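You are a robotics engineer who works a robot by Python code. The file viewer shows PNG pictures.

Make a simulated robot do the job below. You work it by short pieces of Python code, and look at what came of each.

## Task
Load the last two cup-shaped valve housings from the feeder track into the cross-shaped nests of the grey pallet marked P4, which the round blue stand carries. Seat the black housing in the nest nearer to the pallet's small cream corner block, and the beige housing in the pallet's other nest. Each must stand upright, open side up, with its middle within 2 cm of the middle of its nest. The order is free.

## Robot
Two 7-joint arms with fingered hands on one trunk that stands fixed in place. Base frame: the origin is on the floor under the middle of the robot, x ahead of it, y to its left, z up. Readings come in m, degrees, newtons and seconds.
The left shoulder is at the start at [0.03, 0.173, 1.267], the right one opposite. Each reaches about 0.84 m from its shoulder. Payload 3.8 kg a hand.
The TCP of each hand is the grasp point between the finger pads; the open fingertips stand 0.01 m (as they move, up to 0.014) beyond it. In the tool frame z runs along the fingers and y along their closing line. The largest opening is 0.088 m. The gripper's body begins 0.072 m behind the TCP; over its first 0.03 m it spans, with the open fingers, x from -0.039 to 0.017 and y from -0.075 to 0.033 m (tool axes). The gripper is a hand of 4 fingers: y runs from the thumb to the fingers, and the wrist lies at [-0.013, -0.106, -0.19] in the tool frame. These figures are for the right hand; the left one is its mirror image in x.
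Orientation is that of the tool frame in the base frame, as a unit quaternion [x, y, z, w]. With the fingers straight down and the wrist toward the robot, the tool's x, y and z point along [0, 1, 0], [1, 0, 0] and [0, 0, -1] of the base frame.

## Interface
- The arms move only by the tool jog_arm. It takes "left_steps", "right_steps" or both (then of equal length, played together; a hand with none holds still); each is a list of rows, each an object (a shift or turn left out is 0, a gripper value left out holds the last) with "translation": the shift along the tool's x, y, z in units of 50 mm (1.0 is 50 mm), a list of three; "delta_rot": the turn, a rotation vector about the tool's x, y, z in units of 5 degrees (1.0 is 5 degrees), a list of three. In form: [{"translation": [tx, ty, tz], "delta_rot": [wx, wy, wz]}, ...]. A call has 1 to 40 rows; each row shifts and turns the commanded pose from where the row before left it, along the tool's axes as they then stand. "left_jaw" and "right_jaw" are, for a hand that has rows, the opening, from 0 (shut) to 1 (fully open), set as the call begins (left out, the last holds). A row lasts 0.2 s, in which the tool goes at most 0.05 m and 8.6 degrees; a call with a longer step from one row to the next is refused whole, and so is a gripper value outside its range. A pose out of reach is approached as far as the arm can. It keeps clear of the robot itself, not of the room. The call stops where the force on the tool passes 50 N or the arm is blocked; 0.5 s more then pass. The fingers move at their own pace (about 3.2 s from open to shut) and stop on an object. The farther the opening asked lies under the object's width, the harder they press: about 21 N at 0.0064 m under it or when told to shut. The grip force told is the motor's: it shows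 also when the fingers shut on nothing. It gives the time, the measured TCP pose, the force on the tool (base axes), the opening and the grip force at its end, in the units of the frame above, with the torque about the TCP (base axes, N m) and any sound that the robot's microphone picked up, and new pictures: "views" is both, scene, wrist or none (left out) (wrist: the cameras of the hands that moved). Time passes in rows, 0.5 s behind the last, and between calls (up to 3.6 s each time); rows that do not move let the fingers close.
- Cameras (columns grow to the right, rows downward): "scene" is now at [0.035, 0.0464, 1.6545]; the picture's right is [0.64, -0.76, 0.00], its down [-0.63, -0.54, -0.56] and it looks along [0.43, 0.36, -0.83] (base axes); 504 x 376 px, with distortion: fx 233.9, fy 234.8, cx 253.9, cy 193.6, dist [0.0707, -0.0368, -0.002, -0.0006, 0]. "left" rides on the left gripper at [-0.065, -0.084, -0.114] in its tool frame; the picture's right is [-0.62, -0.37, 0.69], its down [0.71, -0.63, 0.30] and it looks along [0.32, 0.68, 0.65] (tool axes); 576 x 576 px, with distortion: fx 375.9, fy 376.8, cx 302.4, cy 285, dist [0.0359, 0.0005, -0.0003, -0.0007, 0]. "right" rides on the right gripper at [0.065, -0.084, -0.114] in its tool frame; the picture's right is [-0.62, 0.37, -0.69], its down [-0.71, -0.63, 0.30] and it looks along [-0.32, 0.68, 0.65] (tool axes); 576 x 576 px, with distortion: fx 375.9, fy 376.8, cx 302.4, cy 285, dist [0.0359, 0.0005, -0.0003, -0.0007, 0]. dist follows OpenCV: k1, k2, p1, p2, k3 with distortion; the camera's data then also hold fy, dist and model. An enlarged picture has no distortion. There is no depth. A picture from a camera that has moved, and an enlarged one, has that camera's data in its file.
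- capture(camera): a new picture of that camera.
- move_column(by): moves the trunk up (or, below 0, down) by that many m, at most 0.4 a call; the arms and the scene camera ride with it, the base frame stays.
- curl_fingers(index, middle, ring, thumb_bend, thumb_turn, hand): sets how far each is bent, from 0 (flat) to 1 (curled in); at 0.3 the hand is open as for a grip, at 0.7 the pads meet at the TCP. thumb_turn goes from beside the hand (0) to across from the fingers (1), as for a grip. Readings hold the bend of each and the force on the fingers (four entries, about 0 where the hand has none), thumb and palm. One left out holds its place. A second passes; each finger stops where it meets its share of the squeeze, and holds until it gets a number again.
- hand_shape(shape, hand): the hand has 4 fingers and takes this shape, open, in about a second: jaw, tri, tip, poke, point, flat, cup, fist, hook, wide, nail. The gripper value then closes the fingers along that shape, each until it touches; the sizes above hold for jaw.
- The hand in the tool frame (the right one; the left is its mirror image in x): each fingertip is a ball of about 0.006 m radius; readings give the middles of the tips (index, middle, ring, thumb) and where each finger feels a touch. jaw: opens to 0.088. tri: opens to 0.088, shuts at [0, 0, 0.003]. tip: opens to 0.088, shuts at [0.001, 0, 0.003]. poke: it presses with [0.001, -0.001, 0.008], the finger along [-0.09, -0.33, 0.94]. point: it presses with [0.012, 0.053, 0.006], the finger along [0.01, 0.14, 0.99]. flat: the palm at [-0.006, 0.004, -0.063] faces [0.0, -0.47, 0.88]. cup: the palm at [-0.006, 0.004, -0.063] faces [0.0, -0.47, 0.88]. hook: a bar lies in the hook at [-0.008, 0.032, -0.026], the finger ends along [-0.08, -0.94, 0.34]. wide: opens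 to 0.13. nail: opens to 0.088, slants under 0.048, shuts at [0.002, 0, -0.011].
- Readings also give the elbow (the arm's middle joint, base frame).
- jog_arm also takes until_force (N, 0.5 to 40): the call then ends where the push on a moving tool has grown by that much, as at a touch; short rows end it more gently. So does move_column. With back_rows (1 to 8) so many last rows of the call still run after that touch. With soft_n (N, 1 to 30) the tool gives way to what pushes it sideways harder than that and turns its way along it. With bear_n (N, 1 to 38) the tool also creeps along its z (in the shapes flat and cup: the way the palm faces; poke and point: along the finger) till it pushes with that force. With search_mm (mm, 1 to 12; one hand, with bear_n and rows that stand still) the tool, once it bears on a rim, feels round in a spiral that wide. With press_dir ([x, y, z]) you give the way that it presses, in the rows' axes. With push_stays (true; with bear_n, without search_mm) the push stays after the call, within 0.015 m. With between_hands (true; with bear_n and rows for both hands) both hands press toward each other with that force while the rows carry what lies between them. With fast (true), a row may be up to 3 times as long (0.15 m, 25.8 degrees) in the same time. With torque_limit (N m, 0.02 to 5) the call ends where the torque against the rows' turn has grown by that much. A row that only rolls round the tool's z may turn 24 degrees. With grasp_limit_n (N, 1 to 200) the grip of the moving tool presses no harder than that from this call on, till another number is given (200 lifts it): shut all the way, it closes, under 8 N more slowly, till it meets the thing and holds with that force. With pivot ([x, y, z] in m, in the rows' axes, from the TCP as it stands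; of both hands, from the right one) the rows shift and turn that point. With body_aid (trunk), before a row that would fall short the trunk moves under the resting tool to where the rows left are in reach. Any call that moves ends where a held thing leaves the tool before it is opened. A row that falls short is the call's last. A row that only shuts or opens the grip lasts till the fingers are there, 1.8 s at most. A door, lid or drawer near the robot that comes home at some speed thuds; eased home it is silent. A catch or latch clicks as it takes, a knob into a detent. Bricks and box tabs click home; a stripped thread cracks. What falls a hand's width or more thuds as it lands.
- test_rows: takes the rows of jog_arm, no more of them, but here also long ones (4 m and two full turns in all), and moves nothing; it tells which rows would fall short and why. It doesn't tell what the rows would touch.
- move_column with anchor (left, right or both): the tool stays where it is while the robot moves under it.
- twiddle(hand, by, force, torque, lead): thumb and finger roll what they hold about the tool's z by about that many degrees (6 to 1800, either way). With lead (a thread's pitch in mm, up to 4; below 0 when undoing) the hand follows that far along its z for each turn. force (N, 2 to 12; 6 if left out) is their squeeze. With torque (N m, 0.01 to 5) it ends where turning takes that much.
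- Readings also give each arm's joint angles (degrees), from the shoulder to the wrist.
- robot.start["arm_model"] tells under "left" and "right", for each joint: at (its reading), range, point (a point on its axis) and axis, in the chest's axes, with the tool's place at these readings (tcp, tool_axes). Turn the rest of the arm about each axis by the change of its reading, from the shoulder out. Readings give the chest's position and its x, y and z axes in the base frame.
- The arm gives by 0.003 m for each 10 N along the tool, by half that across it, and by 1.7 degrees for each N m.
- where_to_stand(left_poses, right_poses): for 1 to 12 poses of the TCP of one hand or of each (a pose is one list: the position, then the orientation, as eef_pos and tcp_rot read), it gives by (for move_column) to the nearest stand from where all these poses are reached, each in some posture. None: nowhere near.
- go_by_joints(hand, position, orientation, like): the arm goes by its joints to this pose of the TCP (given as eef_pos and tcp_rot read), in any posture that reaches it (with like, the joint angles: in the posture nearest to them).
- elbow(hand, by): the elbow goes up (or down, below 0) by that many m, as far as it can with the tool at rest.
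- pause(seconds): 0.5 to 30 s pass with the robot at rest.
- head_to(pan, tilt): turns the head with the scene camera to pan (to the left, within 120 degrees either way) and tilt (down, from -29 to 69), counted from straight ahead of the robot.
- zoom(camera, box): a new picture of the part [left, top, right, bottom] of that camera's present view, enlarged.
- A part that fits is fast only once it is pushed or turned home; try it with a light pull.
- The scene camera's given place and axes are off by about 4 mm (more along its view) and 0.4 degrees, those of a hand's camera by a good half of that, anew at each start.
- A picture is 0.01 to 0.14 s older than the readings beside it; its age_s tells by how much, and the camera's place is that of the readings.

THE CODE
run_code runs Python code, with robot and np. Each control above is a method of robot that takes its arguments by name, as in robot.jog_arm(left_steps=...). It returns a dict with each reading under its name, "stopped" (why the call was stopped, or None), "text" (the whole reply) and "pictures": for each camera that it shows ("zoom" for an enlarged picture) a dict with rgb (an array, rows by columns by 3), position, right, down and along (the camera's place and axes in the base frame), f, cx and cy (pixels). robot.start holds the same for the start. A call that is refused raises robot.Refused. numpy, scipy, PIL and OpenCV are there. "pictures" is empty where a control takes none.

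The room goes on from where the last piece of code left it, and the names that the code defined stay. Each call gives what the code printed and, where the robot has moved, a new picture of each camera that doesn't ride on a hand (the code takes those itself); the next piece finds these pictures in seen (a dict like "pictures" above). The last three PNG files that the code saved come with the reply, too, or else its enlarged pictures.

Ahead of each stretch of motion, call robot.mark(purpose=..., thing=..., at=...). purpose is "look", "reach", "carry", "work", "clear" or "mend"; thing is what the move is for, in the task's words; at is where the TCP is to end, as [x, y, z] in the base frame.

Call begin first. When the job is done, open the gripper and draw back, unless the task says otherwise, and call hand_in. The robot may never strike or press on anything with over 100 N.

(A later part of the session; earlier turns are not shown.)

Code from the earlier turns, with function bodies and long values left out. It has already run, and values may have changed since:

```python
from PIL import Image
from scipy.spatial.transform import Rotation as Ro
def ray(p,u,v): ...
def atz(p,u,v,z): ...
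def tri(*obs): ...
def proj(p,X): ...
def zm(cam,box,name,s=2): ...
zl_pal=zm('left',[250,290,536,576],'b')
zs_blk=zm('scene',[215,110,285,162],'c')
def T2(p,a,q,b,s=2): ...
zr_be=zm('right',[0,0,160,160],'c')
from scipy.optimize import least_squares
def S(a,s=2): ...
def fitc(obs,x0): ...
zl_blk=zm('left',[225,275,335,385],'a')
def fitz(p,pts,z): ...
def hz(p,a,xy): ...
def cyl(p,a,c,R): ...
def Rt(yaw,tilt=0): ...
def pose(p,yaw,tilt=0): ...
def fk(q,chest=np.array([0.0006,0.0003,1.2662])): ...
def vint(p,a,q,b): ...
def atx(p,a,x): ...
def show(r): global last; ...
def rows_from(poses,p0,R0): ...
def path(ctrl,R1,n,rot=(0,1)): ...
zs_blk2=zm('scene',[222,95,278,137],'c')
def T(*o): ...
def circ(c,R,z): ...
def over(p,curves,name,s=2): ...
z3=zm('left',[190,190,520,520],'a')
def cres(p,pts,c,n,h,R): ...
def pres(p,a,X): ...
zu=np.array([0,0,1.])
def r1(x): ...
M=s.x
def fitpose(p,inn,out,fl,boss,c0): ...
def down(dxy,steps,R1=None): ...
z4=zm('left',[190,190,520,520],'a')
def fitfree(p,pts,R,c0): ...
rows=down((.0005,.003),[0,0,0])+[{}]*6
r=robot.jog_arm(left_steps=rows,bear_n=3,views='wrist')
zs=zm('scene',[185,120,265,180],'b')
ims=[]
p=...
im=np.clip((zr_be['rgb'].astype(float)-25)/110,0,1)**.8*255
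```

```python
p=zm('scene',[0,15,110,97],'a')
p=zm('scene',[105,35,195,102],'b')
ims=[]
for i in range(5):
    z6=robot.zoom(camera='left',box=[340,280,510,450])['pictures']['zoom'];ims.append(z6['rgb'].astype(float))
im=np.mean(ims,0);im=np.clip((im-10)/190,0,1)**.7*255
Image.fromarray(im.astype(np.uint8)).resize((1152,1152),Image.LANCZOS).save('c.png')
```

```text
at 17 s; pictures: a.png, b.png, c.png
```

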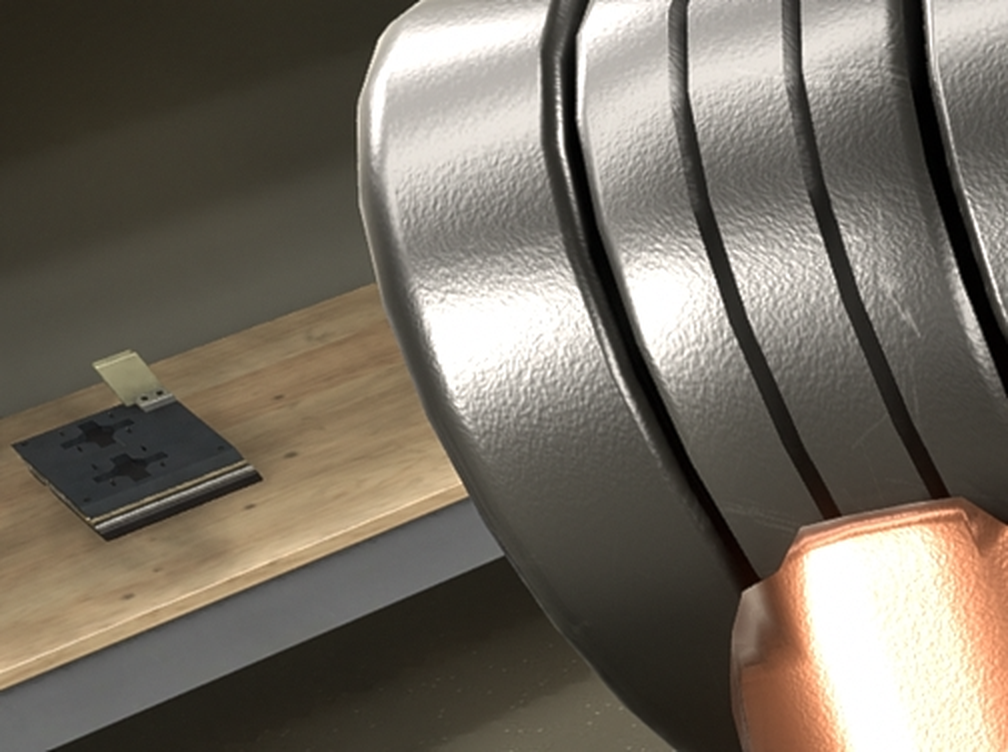

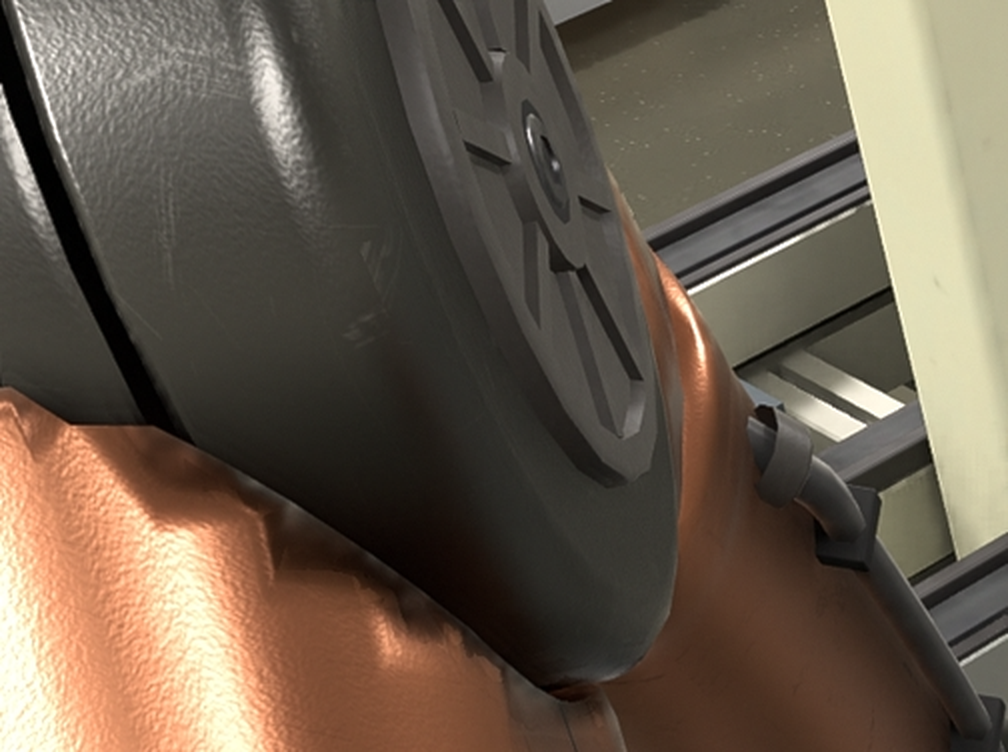

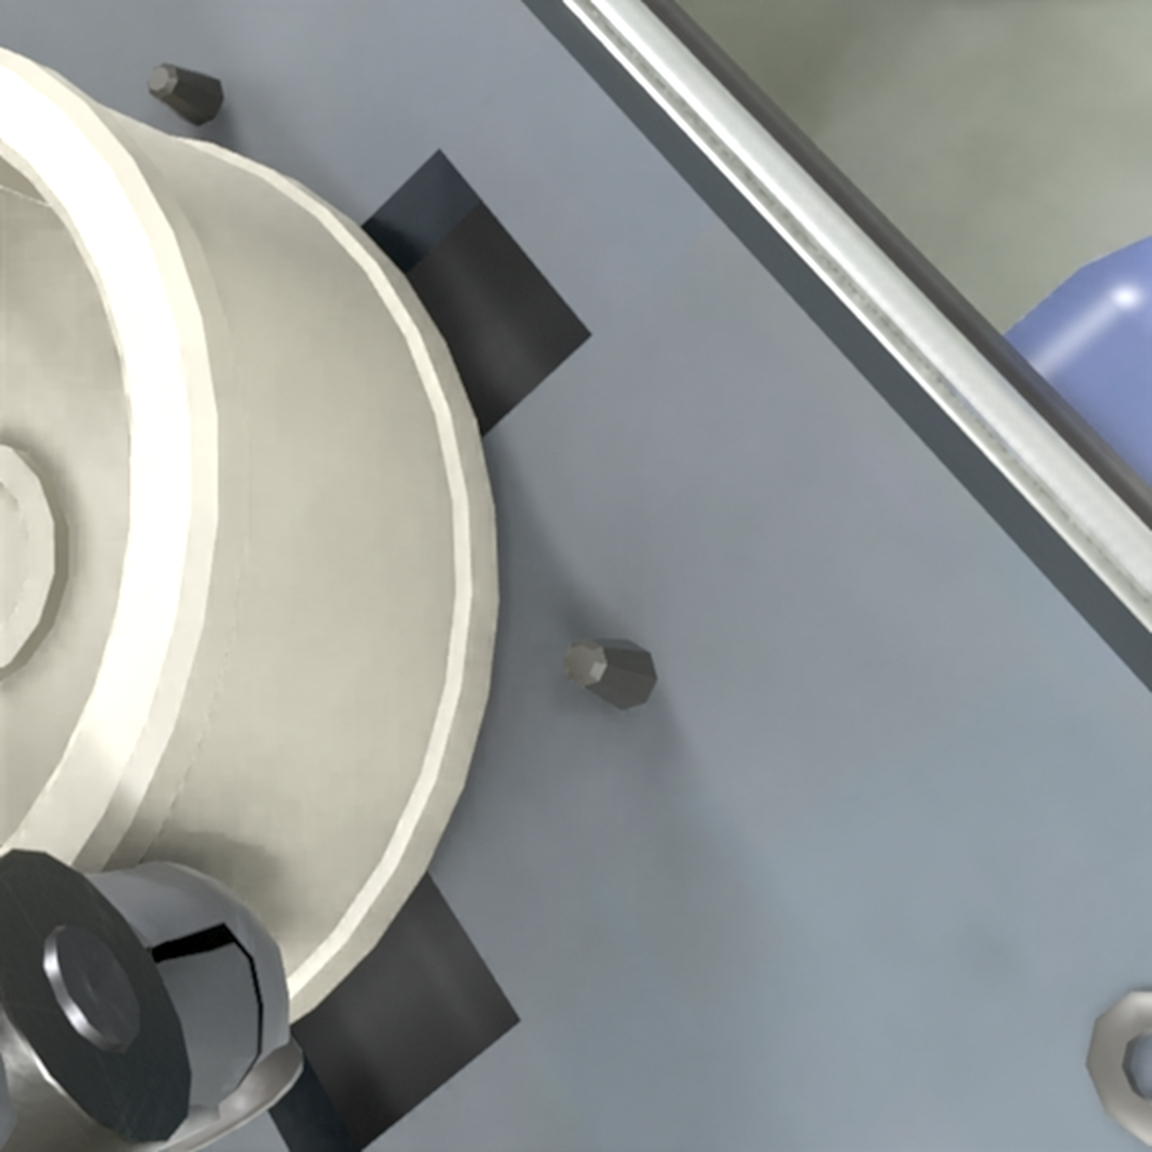

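```python
robot.mark(purpose='clear',thing='beige valve housing',at=[.392,.467,1.03])
r=robot.jog_arm(left_steps=[{}],left_jaw=0.86,views='wrist');show(r)
z7=zm('left',[190,190,520,520],'a')
zs=zm('scene',[185,120,265,180],'b')
```

```text
t 17.7
stopped None
left_eef_pos [0.392, 0.47, 0.9773]
left_tcp_rot [0.704, 0.71, 0.0, -0.004]
left_contact_force [-0.5, 0.3, -0.5]
left_moment [0.01, 0.02, -0.03]
left_opening 0.0776
left_grip_force 0.1
left_finger forces [0.0, 0.0, 0.0, 0.0, 0.0, 0.0]
left_fingertips [[-0.0056, 0.0439, 0.0033], [0.0083, 0.0438, 0.0029], [0.0223, 0.0441, 0.0], [-0.0001, -0.046, 0.0026]]
left_joint angles [28.6, 19.1, -22.4, 113.7, -110.2, -22.9, 65.9]
left_elbow [0.1434, 0.3456, 1.3968]
right_eef_pos [0.4298, 0.0141, 1.0287]
right_contact_force [1.3, 0.2, 0.0]
chest position [0.0005, 0.0012, 1.1458]
at 18 s; pictures: scene, a.png, b.png
```

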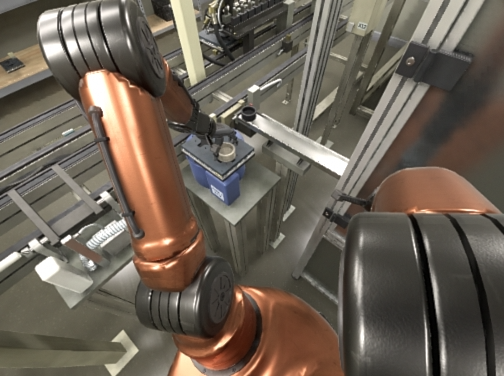

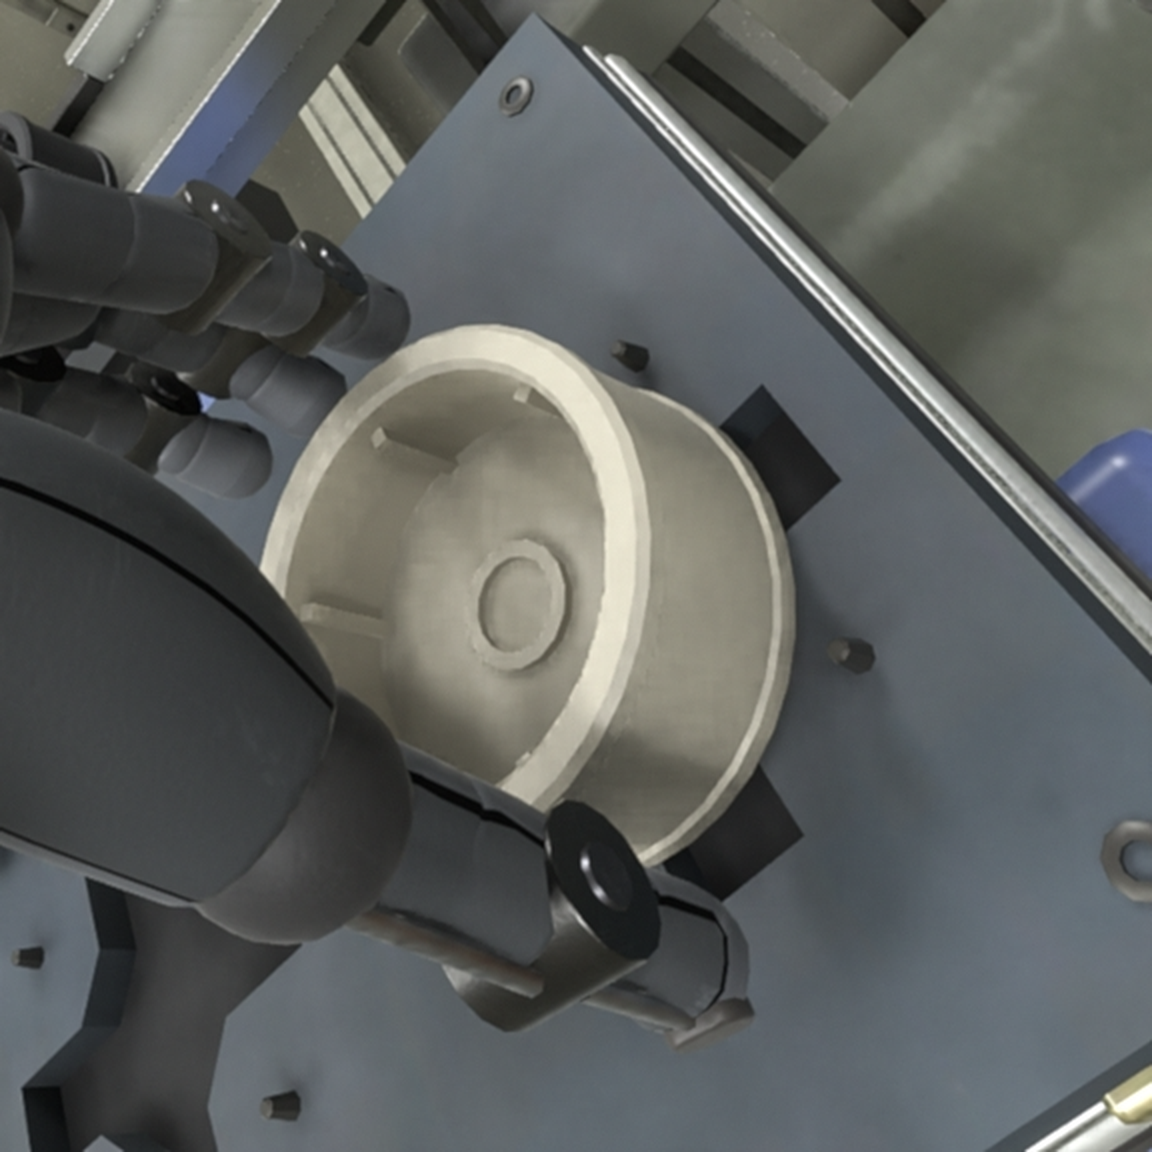

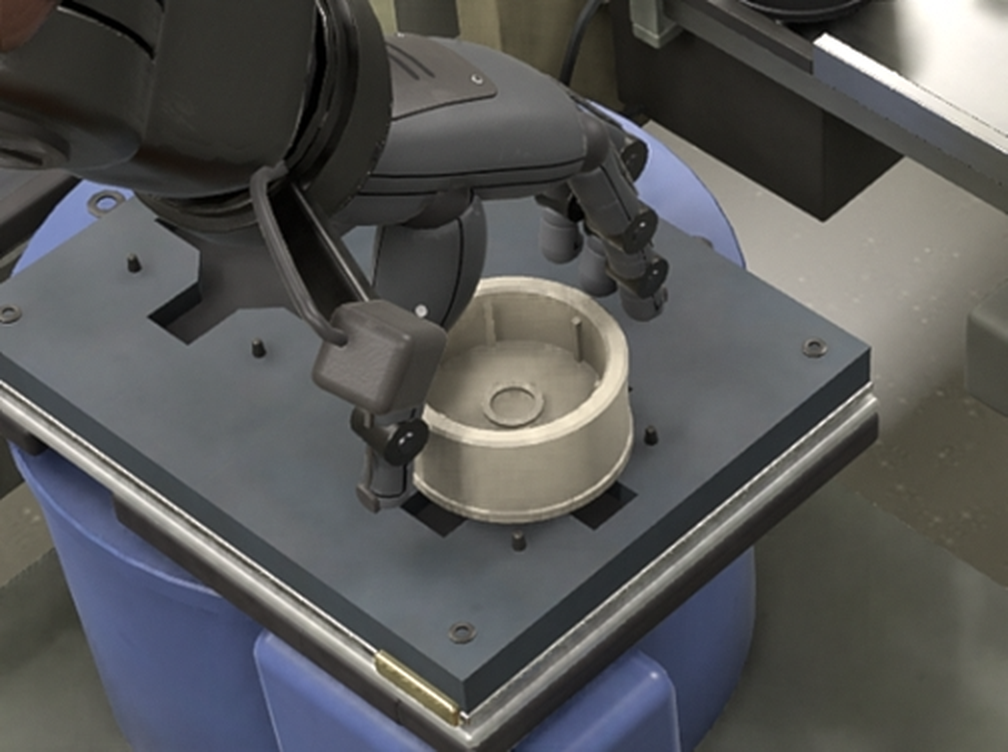

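```python
Rb=Rt(38,5);cb=np.array([.6253,.573,.938]);g=cb-Rb.apply([.0045,.001,0])
robot.mark(purpose='reach',thing='black valve housing',at=g.tolist())
p0=np.array(last['left_eef_pos'])
rows,o=path([p0+[0,0,.06],p0+[0,0,.09],g+[-.02,-.01,.10],g+[0,0,.04]],Rb,15,(.12,.9))
print(np.array([a for a,b in o]))
t=robot.test_rows(left_steps=rows)['text'];print(t)
if t.startswith('every'):
    r=robot.jog_arm(left_steps=rows,views='wrist'); show(r)
    z8=zm('left',[190,190,520,520],'a'); over(z8,[circ(cb,.0257,.9435)],'a')
    zs=zm('scene',[185,120,265,180],'b')
    p=zm('scene',[40,20,100,65],'c')
```

```text
[[0.392  0.47   0.9807]
 [0.3922 0.4701 0.9909]
 [0.3941 0.4709 1.0072]
 [0.4043 0.4751 1.0258]
 [0.4262 0.4842 1.0373]
 [0.4537 0.4956 1.0411]
 [0.4834 0.5079 1.0402]
 [0.5134 0.5204 1.036 ]
 [0.5424 0.5325 1.0293]
 [0.569  0.5437 1.0207]
 [0.5917 0.5533 1.0107]
 [0.6092 0.5608 0.9999]
 [0.6207 0.5658 0.9893]
 [0.626  0.5682 0.981 ]
 [0.6273 0.5688 0.9779]]
every row is in reach
left fingertips at the last pose, as now bent (base frame): [[0.664, 0.59, 0.978], [0.656, 0.601, 0.979], [0.647, 0.611, 0.982], [0.59, 0.538, 0.971]]
t 21.2
stopped None
left_eef_pos [0.6269, 0.5668, 0.9779]
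left_tcp_rot [0.437, 0.898, 0.038, 0.019]
left_contact_force [0.5, -0.1, 0.3]
left_moment [-0.03, -0.02, -0.01]
left_opening 0.0771
left_grip_force 0.1
left_finger forces [0.0, 0.0, 0.0, 0.0, 0.0, 0.1]
left_fingertips [[-0.005, 0.043, 0.0032], [0.0083, 0.0438, 0.0029], [0.0223, 0.0441, 0.0], [-0.0009, -0.045, 0.0037]]
left_joint angles [11.1, 63.9, -58.2, 49.8, -128.1, -29.5, 158.8]
left_elbow [0.3165, 0.2959, 1.2326]
right_eef_pos [0.4299, 0.0141, 1.0287]
right_contact_force [-0.4, -0.8, 0.9]
chest position [0.0004, 0.0003, 1.1458]
at 21 s; pictures: scene, a.png, b.png, c.png
```

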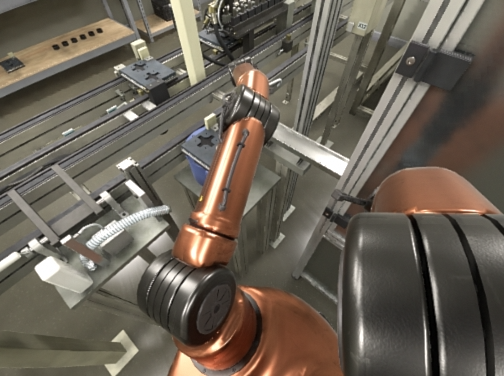

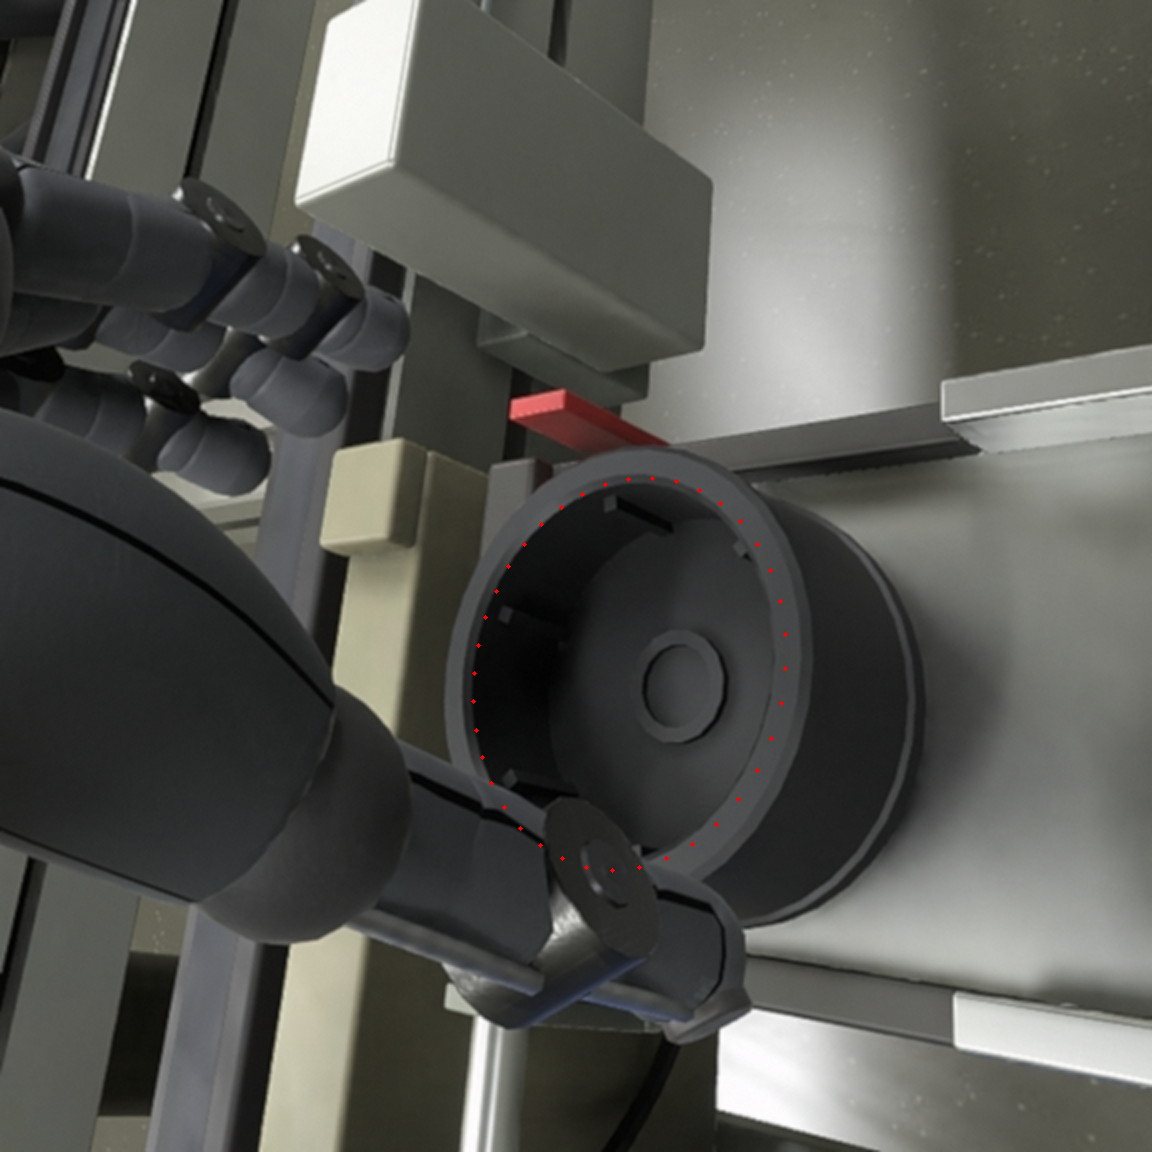

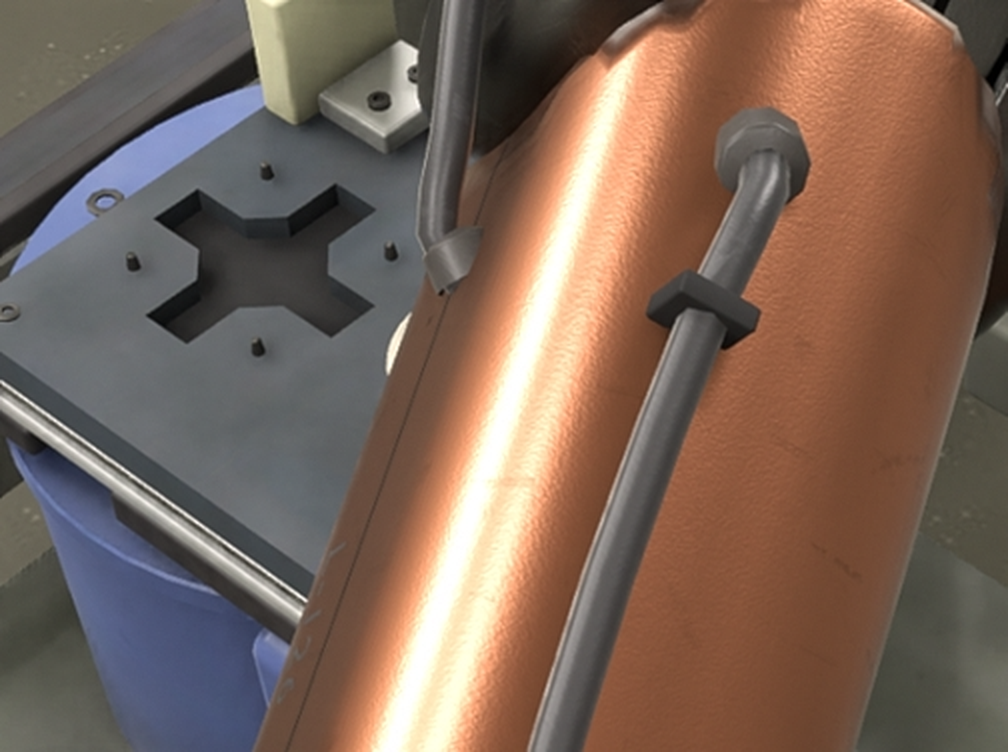

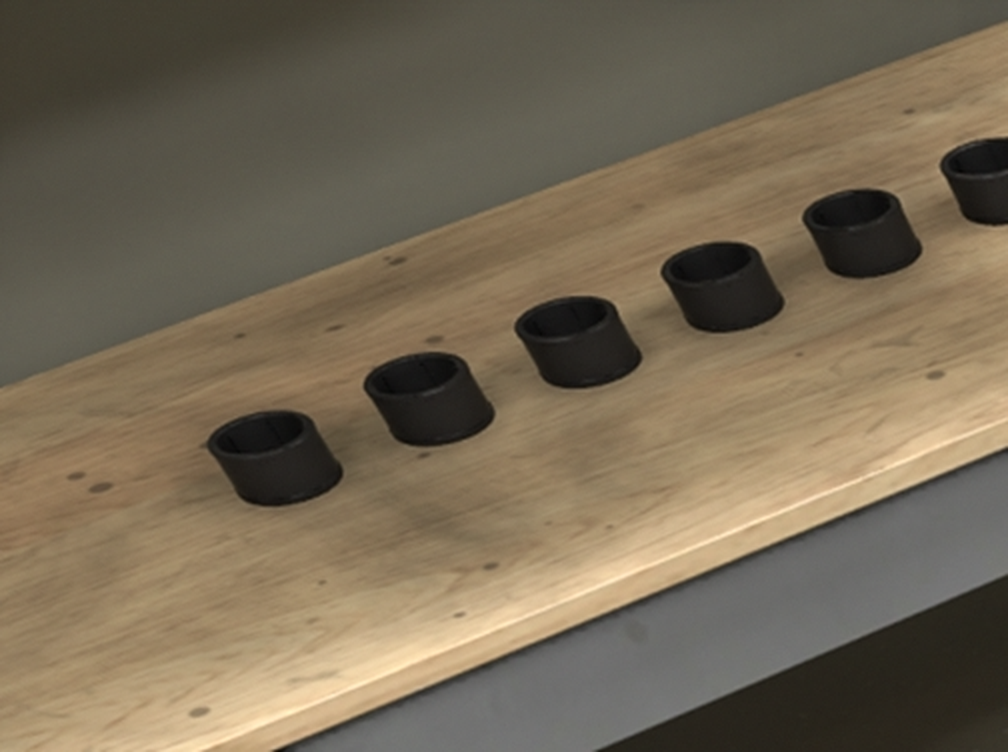

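```python
x8=fitpose(z8,[(462,700),(485,600),(550,512),(640,473),(715,497),(762,570),(776,660),(755,750),(705,830)],[(446,700),(470,585),(550,482),(650,447),(735,472),(793,550),(813,660),(790,770),(735,855)],[(840,525),(890,580),(920,660),(924,730),(900,820),(850,885),(780,923)],(681,687),[.625,.573,.9435])
print('red',T(z8,(513,400),zs_blk2,(504,155)),T(z8,(563,412),zs_blk2,(538,183)))
print('boss',T(z8,(681,687),zs_blk,(490,386),zl_blk,(485,491)))
print('rail',T(z8,(954,1046),zs_blk2,(499,502)),'floor seam',T(z8,(982,452),zs_blk2,(712,384)))
g=np.array([.6255,.5735,.9375])-Rb.apply([.0045,.001,0])
rows,o=path([g],Rb,5);print(g,robot.test_rows(left_steps=rows)['text'])
```

```text
rim [0.6254 0.5738 0.9443] tilt deg [0.2789 0.1494] foot [0.6253 0.5738 0.9174] res 0.0007044259951820737
red (array([0.6711, 0.6045, 0.9353]), [0.0004, 0.0004]) (array([0.6656, 0.5901, 0.938 ]), [0.0009, 0.0009])
boss (array([0.6254, 0.5733, 0.9277]), [0.0003, 0.0006, 0.0004])
rail (array([0.5869, 0.5345, 0.9272]), [0.0009, 0.0009]) floor seam (array([0.6602, 0.535 , 0.9137]), [0.0014, 0.0014])
[0.6275 0.5693 0.9374] every row is in reach
left fingertips at the last pose, as now bent (base frame): [[0.664, 0.591, 0.938], [0.656, 0.603, 0.939], [0.648, 0.614, 0.942], [0.592, 0.541, 0.931]]
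at 21 s; pictures: scene
```

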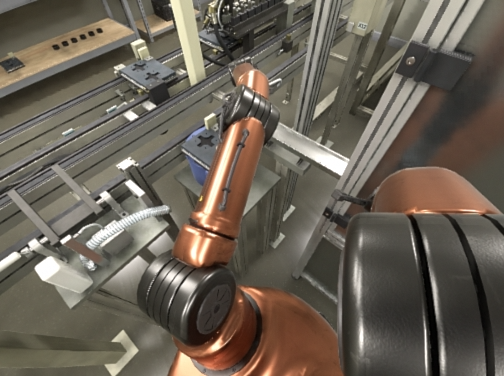

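```python
r=robot.jog_arm(left_steps=rows,until_force=4); show(r)
if not r['stopped']:
    r=robot.jog_arm(left_steps=[{}],left_jaw=0.0,grasp_limit_n=14,views='wrist'); show(r)
z9=zm('left',[190,190,520,520],'a'); over(z9,[circ([.6254,.5738],.0257,.9443)],'a')
```

```text
t 23.3
stopped None
left_eef_pos [0.6271, 0.5695, 0.9376]
left_tcp_rot [0.437, 0.898, 0.039, 0.02]
left_contact_force [0.4, 0.4, 0.8]
left_moment [0.02, -0.01, 0.01]
left_opening 0.0771
left_grip_force 0.1
left_finger forces [0.0, 0.1, 0.0, 0.0, 0.1, 0.0]
left_fingertips [[-0.005, 0.043, 0.0032], [0.0083, 0.0438, 0.0029], [0.0223, 0.0441, 0.0], [-0.0009, -0.045, 0.0037]]
left_joint angles [13.6, 67.6, -56.2, 48.4, -125.6, -26.4, 156.8]
left_elbow [0.32, 0.305, 1.2112]
right_eef_pos [0.4299, 0.0141, 1.0287]
right_contact_force [0.4, 0.3, 0.1]
chest position [0.0005, 0.0003, 1.1458]
t 25.2
stopped None
left_eef_pos [0.6269, 0.5695, 0.9378]
left_tcp_rot [0.437, 0.898, 0.039, 0.02]
left_contact_force [-0.2, -0.3, -0.3]
left_moment [-0.05, 0.0, -0.03]
left_opening 0.0572
left_grip_force 13.9
left_finger forces [7.1, 3.6, 1.9, 0.0, 12.1, 0.0]
left_fingertips [[-0.0058, 0.0301, 0.003], [0.0085, 0.0328, 0.0038], [0.0231, 0.0277, 0.0001], [-0.0006, -0.0361, 0.0033]]
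left_joint angles [13.6, 67.6, -56.3, 48.4, -125.6, -26.5, 156.9]
left_elbow [0.32, 0.305, 1.2112]
right_eef_pos [0.4299, 0.0141, 1.0287]
right_contact_force [1.2, -0.3, -0.5]
chest position [0.0005, 0.0003, 1.1458]
at 25 s; pictures: scene, a.png
```

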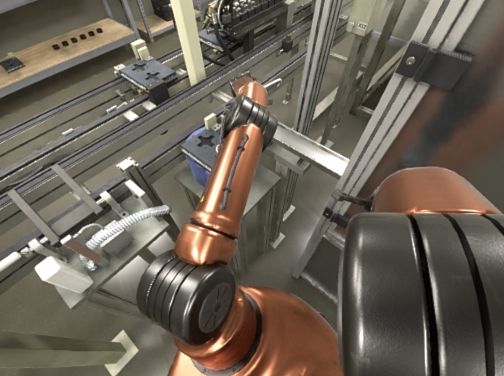

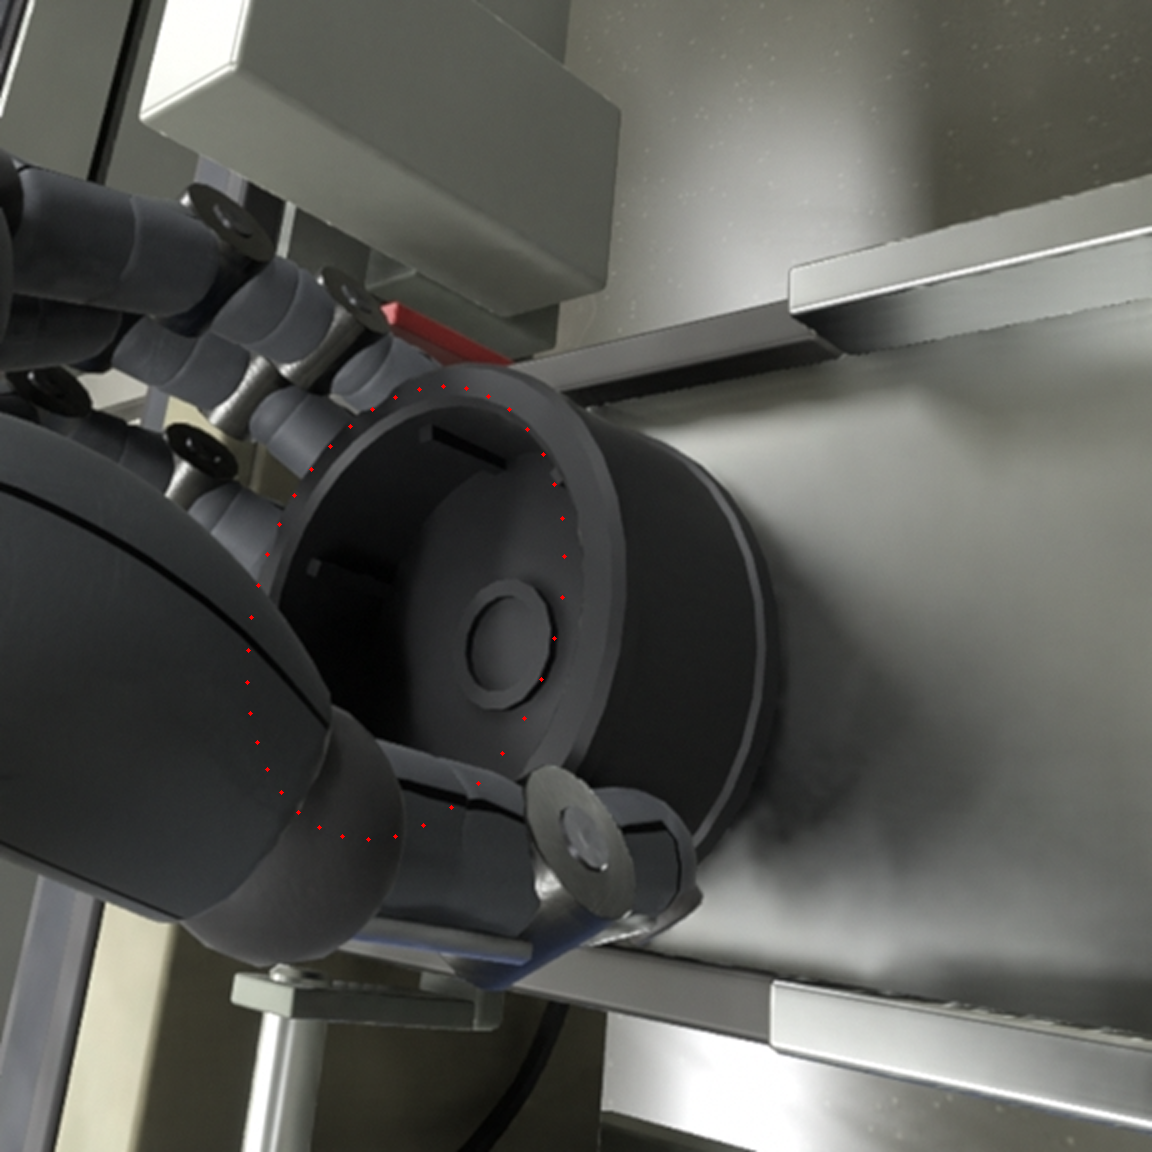

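```python
x9=fitpose(z9,[(275,585),(310,495),(380,417),(460,393),(525,420),(567,480),(584,570),(575,670),(535,760)],[(310,473),(380,397),(470,364),(545,385),(600,450),(626,560),(618,670),(585,765)],[(700,465),(750,530),(778,620),(775,720),(745,805),(710,850)],(508,644),[.623,.571,.9443])
Rn=Ro.from_quat(last['left_tcp_rot']);p0=np.array(last['left_eef_pos'])
n=np.array([x9[3],x9[4],1]);foot=x9[:3]+n*-.033
ft=Rn.inv().apply(foot-p0);nt=Rn.inv().apply(n);print(ft,nt)
R2=Rt(72,5);v=R2.apply(nt);R2=Ro.from_rotvec(np.cross(v/np.linalg.norm(v),zu))*R2
N2=np.array([.3957,.5722])
tg=np.array([*N2,.972])-R2.apply(ft);print(tg,(R2*Rt(72,5).inv()).as_rotvec(degrees=True))
rows,o=path([p0+[0,0,.11],p0+[-.05,-.02,.11],tg+[0.01,-0.02,.07],tg+[0,0,.05],tg],R2,16,(.15,.9))
print(np.array([a+b.apply(ft) for a,b in o]))
print(robot.test_rows(left_steps=rows)['text'])
```

```text
rim [0.6237 0.5718 0.9432] tilt deg [-1.506   0.2868] foot [0.6244 0.5716 0.9163] res 0.0008540818141791959
[ 0.0031 -0.0029  0.0274] [ 0.0183  0.0701 -0.9977]
[0.3995 0.572  0.9995] [-0.6107  1.3018 -0.    ]
[[0.6246 0.5716 0.9134]
 [0.6243 0.5715 0.9226]
 [0.6229 0.5711 0.9376]
 [0.6184 0.5699 0.9574]
 [0.6069 0.5674 0.9791]
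 [0.5858 0.5642 0.9976]
 [0.558  0.5615 1.0104]
 [0.527  0.5598 1.0183]
 [0.4953 0.5593 1.0225]
 [0.4646 0.5602 1.0235]
 [0.4365 0.5624 1.0208]
 [0.4134 0.5659 1.013 ]
 [0.3998 0.5697 0.9988]
 [0.3962 0.5717 0.9844]
 [0.3957 0.5722 0.9751]
 [0.3957 0.5722 0.972 ]]
every row is in reach
left fingertips at the last pose, as now bent (base frame): [[0.414, 0.6, 0.998], [0.401, 0.607, 0.999], [0.387, 0.607, 1.002], [0.388, 0.539, 0.994]]
at 25 s; pictures: scene
```

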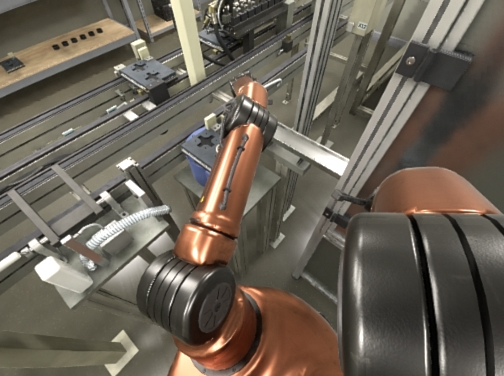

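```python
robot.mark(purpose='carry',thing='black valve housing',at=[float(tg[0]),float(tg[1]),.977])
r=robot.jog_arm(left_steps=rows,views='wrist'); show(r)
pl=r['pictures']['left'];Image.fromarray(pl['rgb']).resize((1152,1152),Image.LANCZOS).save('c.png')
z10=zm('left',[190,190,520,520],'a')
zs=zm('scene',[180,112,260,172],'b')
```

```text
t 28.8
stopped None
left_eef_pos [0.3996, 0.5733, 0.9984]
left_tcp_rot [0.161, 0.986, 0.036, -0.003]
left_contact_force [0.4, -0.4, -0.9]
left_moment [0.01, -0.03, 0.02]
left_opening 0.0578
left_grip_force 14.0
left_finger forces [6.8, 3.7, 2.6, 0.0, 12.0, 0.0]
left_fingertips [[-0.0052, 0.0302, 0.0031], [0.0085, 0.0328, 0.0038], [0.0228, 0.0274, 0.0002], [-0.0006, -0.0361, 0.0033]]
left_joint angles [-12.8, 50.3, -79.2, 104.7, -107.7, -12.8, 150.1]
left_elbow [0.2835, 0.2223, 1.3436]
right_eef_pos [0.4299, 0.0141, 1.0287]
right_contact_force [-0.2, 0.5, 0.0]
chest position [0.0007, -0.0002, 1.1466]
at 29 s; pictures: scene, c.png, a.png, b.png
```

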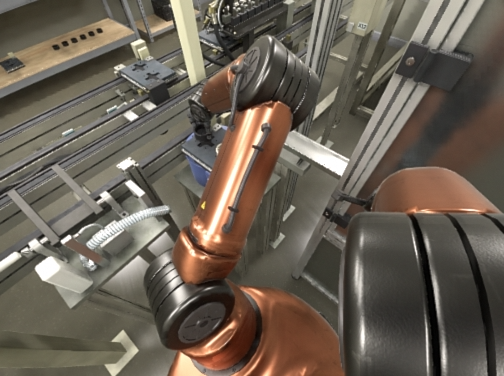

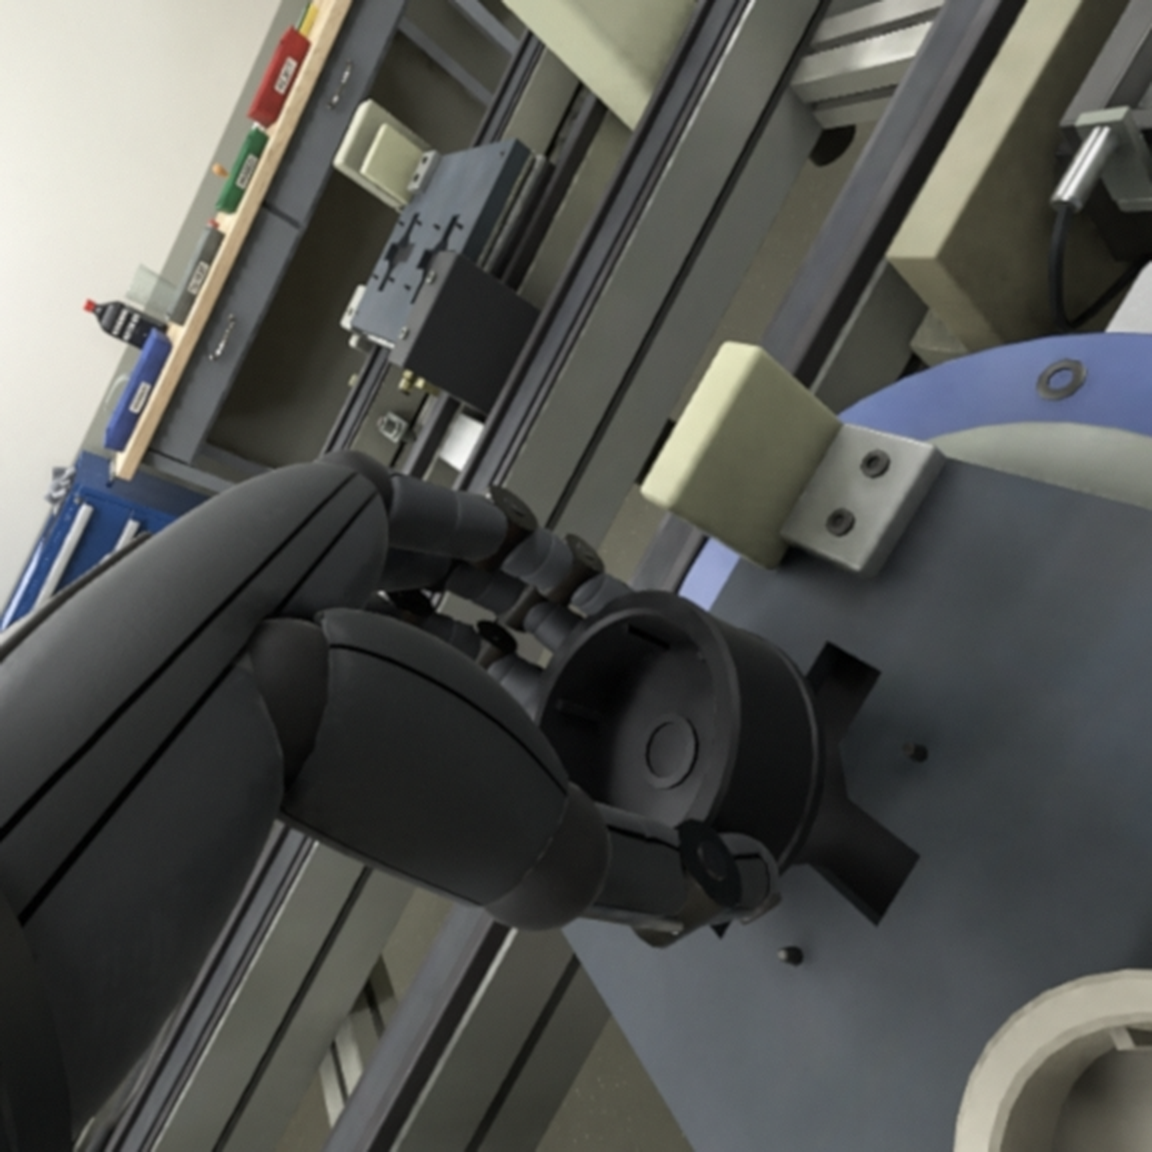

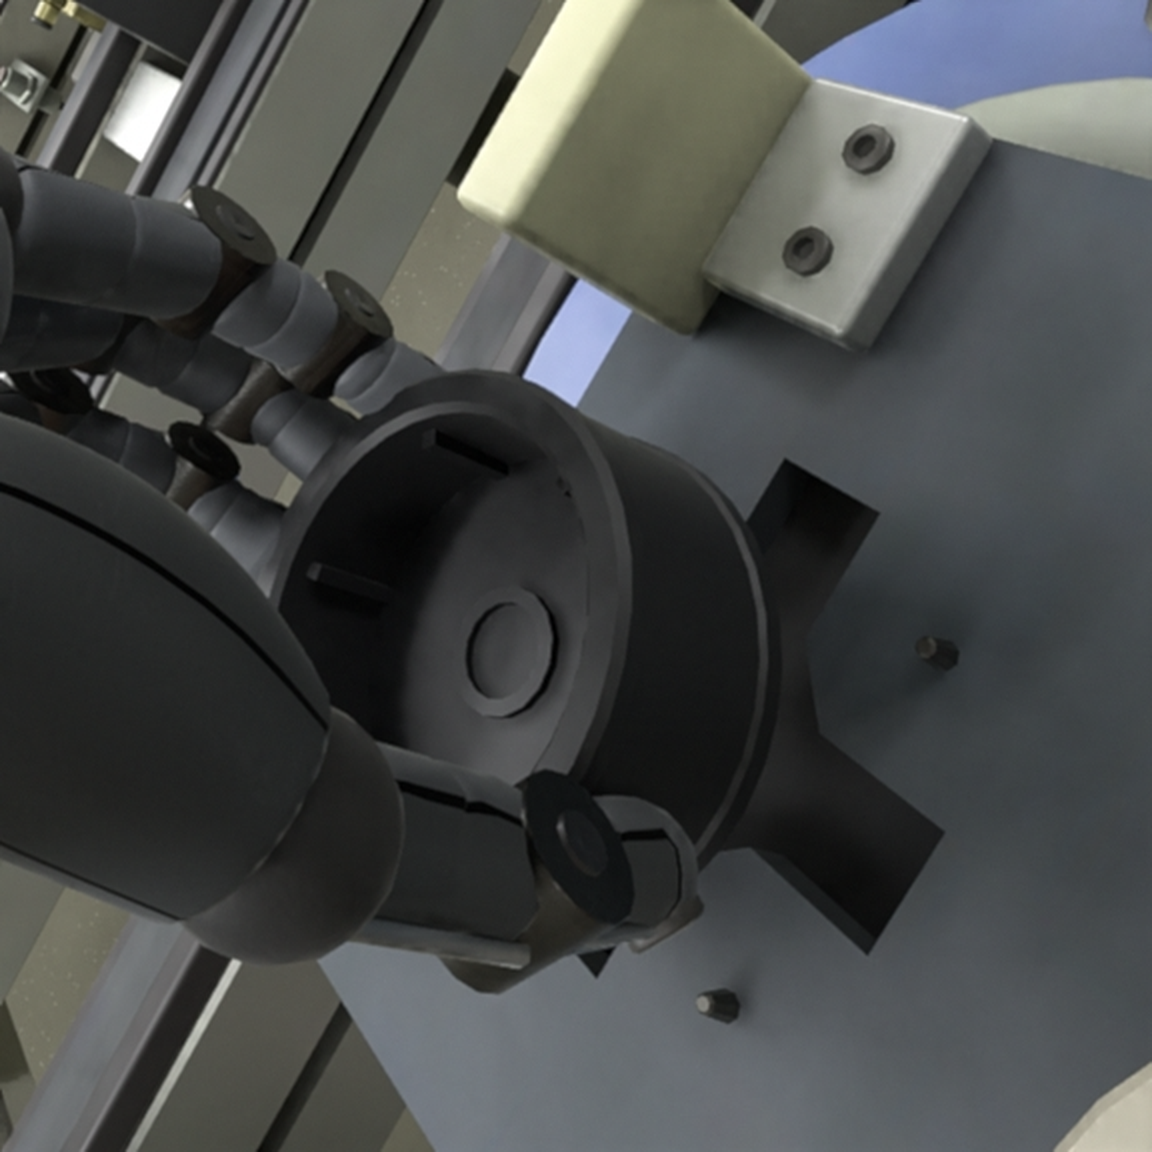

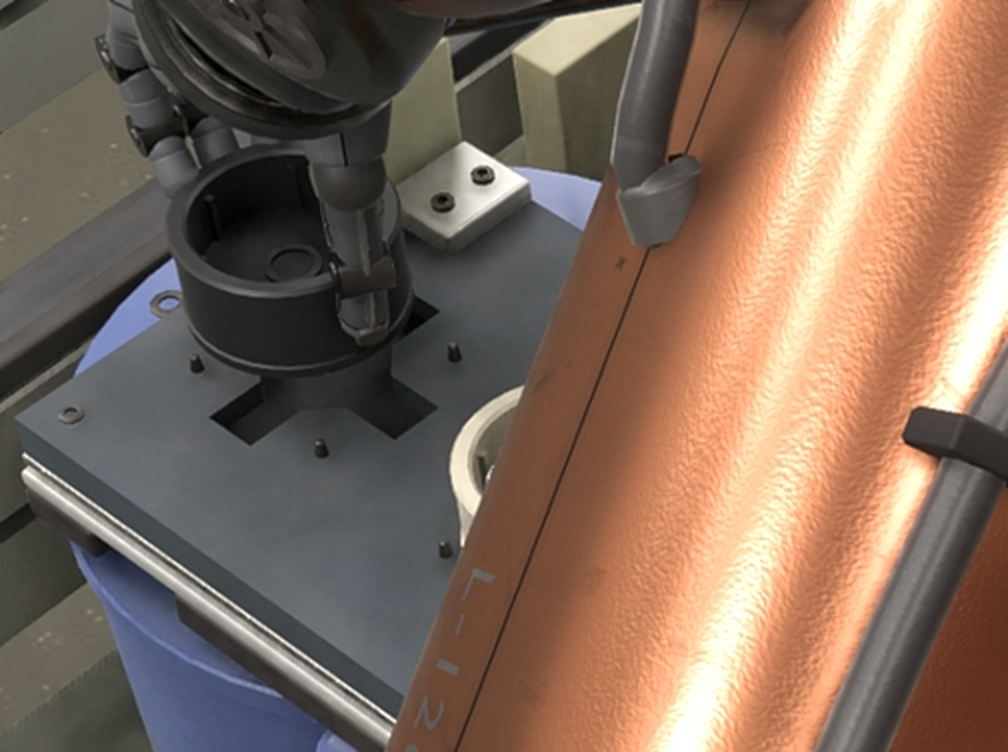

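```python
print('boss',T(z10,(510,653),zs,(296,263)))
Q=[T(z10,a,zs,b) for a,b in [((880,514),(439,310)),((945,832),(438,407)),((869,955),(395,439)),((598,979),(251,445))]];print(Q)
Q=np.array([q[0] for q in Q]);print('nest2',Q[1:3,0].mean(),Q[[0,3],0].mean(),Q[[0,3],1].mean()+.0083,Q[1:3,1].mean()+.0357,Q[:,2].mean())
x10=fitpose(z10,[(277,590),(312,500),(383,425),(462,400),(530,428),(572,490),(588,580),(578,680),(540,765)],[(305,480),(380,404),(475,368),(550,393),(607,460),(633,570),(623,680),(588,775)],[(700,468),(752,535),(780,625),(777,725),(748,810),(712,858)],(510,653),[.396,.572,1.004])
zt=Q[:,2].mean()
P=np.array([atz(z10,*S(a),zt) for a in [(785,458),(880,514),(945,832),(869,955)]]);print(P[2:,0].mean(),P[:2,1].mean())
```

```text
boss (array([0.3939, 0.5722, 0.988 ]), [0.0005, 0.0005])
[(array([0.4292, 0.5611, 0.9533]), [0.001, 0.001]), (array([0.4024, 0.5346, 0.9526]), [0.0011, 0.0011]), (array([0.386 , 0.5345, 0.9531]), [0.0011, 0.0011]), (array([0.3587, 0.5615, 0.9542]), [0.0008, 0.0008])]
nest2 0.3941559783185927 0.3939721947554954 0.5696245675053834 0.5702650789418181 0.9533262795501204
rim [0.3936 0.5737 1.0043] tilt deg [ 0.2858 -0.3374] foot [0.3934 0.5739 0.9773] res 0.0010241287610885802
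0.39371579349331837 0.5704227972133364
at 29 s; pictures: none, as the robot has not moved
```

```python
r=robot.jog_arm(left_steps=down((-.0002,-.0021),[.0035,.0045,.0045,.0035,.002]+[.0013]*12),until_force=3.5,views='wrist');show(r)
z11=zm('left',[190,190,520,520],'a')
zs=zm('scene',[180,112,260,172],'b')
```

```text
t 31.6
stopped stopped in row 11 (left hand): the force on the tool changed by as much as was asked; the commanded pose now lies on the row's line, as far along as the tool got
left_eef_pos [0.3997, 0.5705, 0.9768]
left_tcp_rot [0.161, 0.986, 0.036, -0.003]
left_contact_force [0.6, -0.6, 0.6]
left_moment [-0.05, 0.02, -0.01]
left_opening 0.0578
left_grip_force 14.0
left_finger forces [6.7, 3.7, 2.5, 0.0, 12.2, 0.0]
left_fingertips [[-0.0052, 0.0302, 0.0031], [0.0085, 0.0328, 0.0038], [0.0228, 0.0274, 0.0002], [-0.0006, -0.0361, 0.0033]]
left_joint angles [-9.7, 48.1, -72.5, 105.5, -103.7, -7.2, 144.5]
left_elbow [0.277, 0.2353, 1.3456]
right_eef_pos [0.4297, 0.014, 1.0287]
right_contact_force [0.6, 0.7, 0.4]
chest position [0.0006, -0.0003, 1.1465]
at 32 s; pictures: scene, a.png, b.png
```

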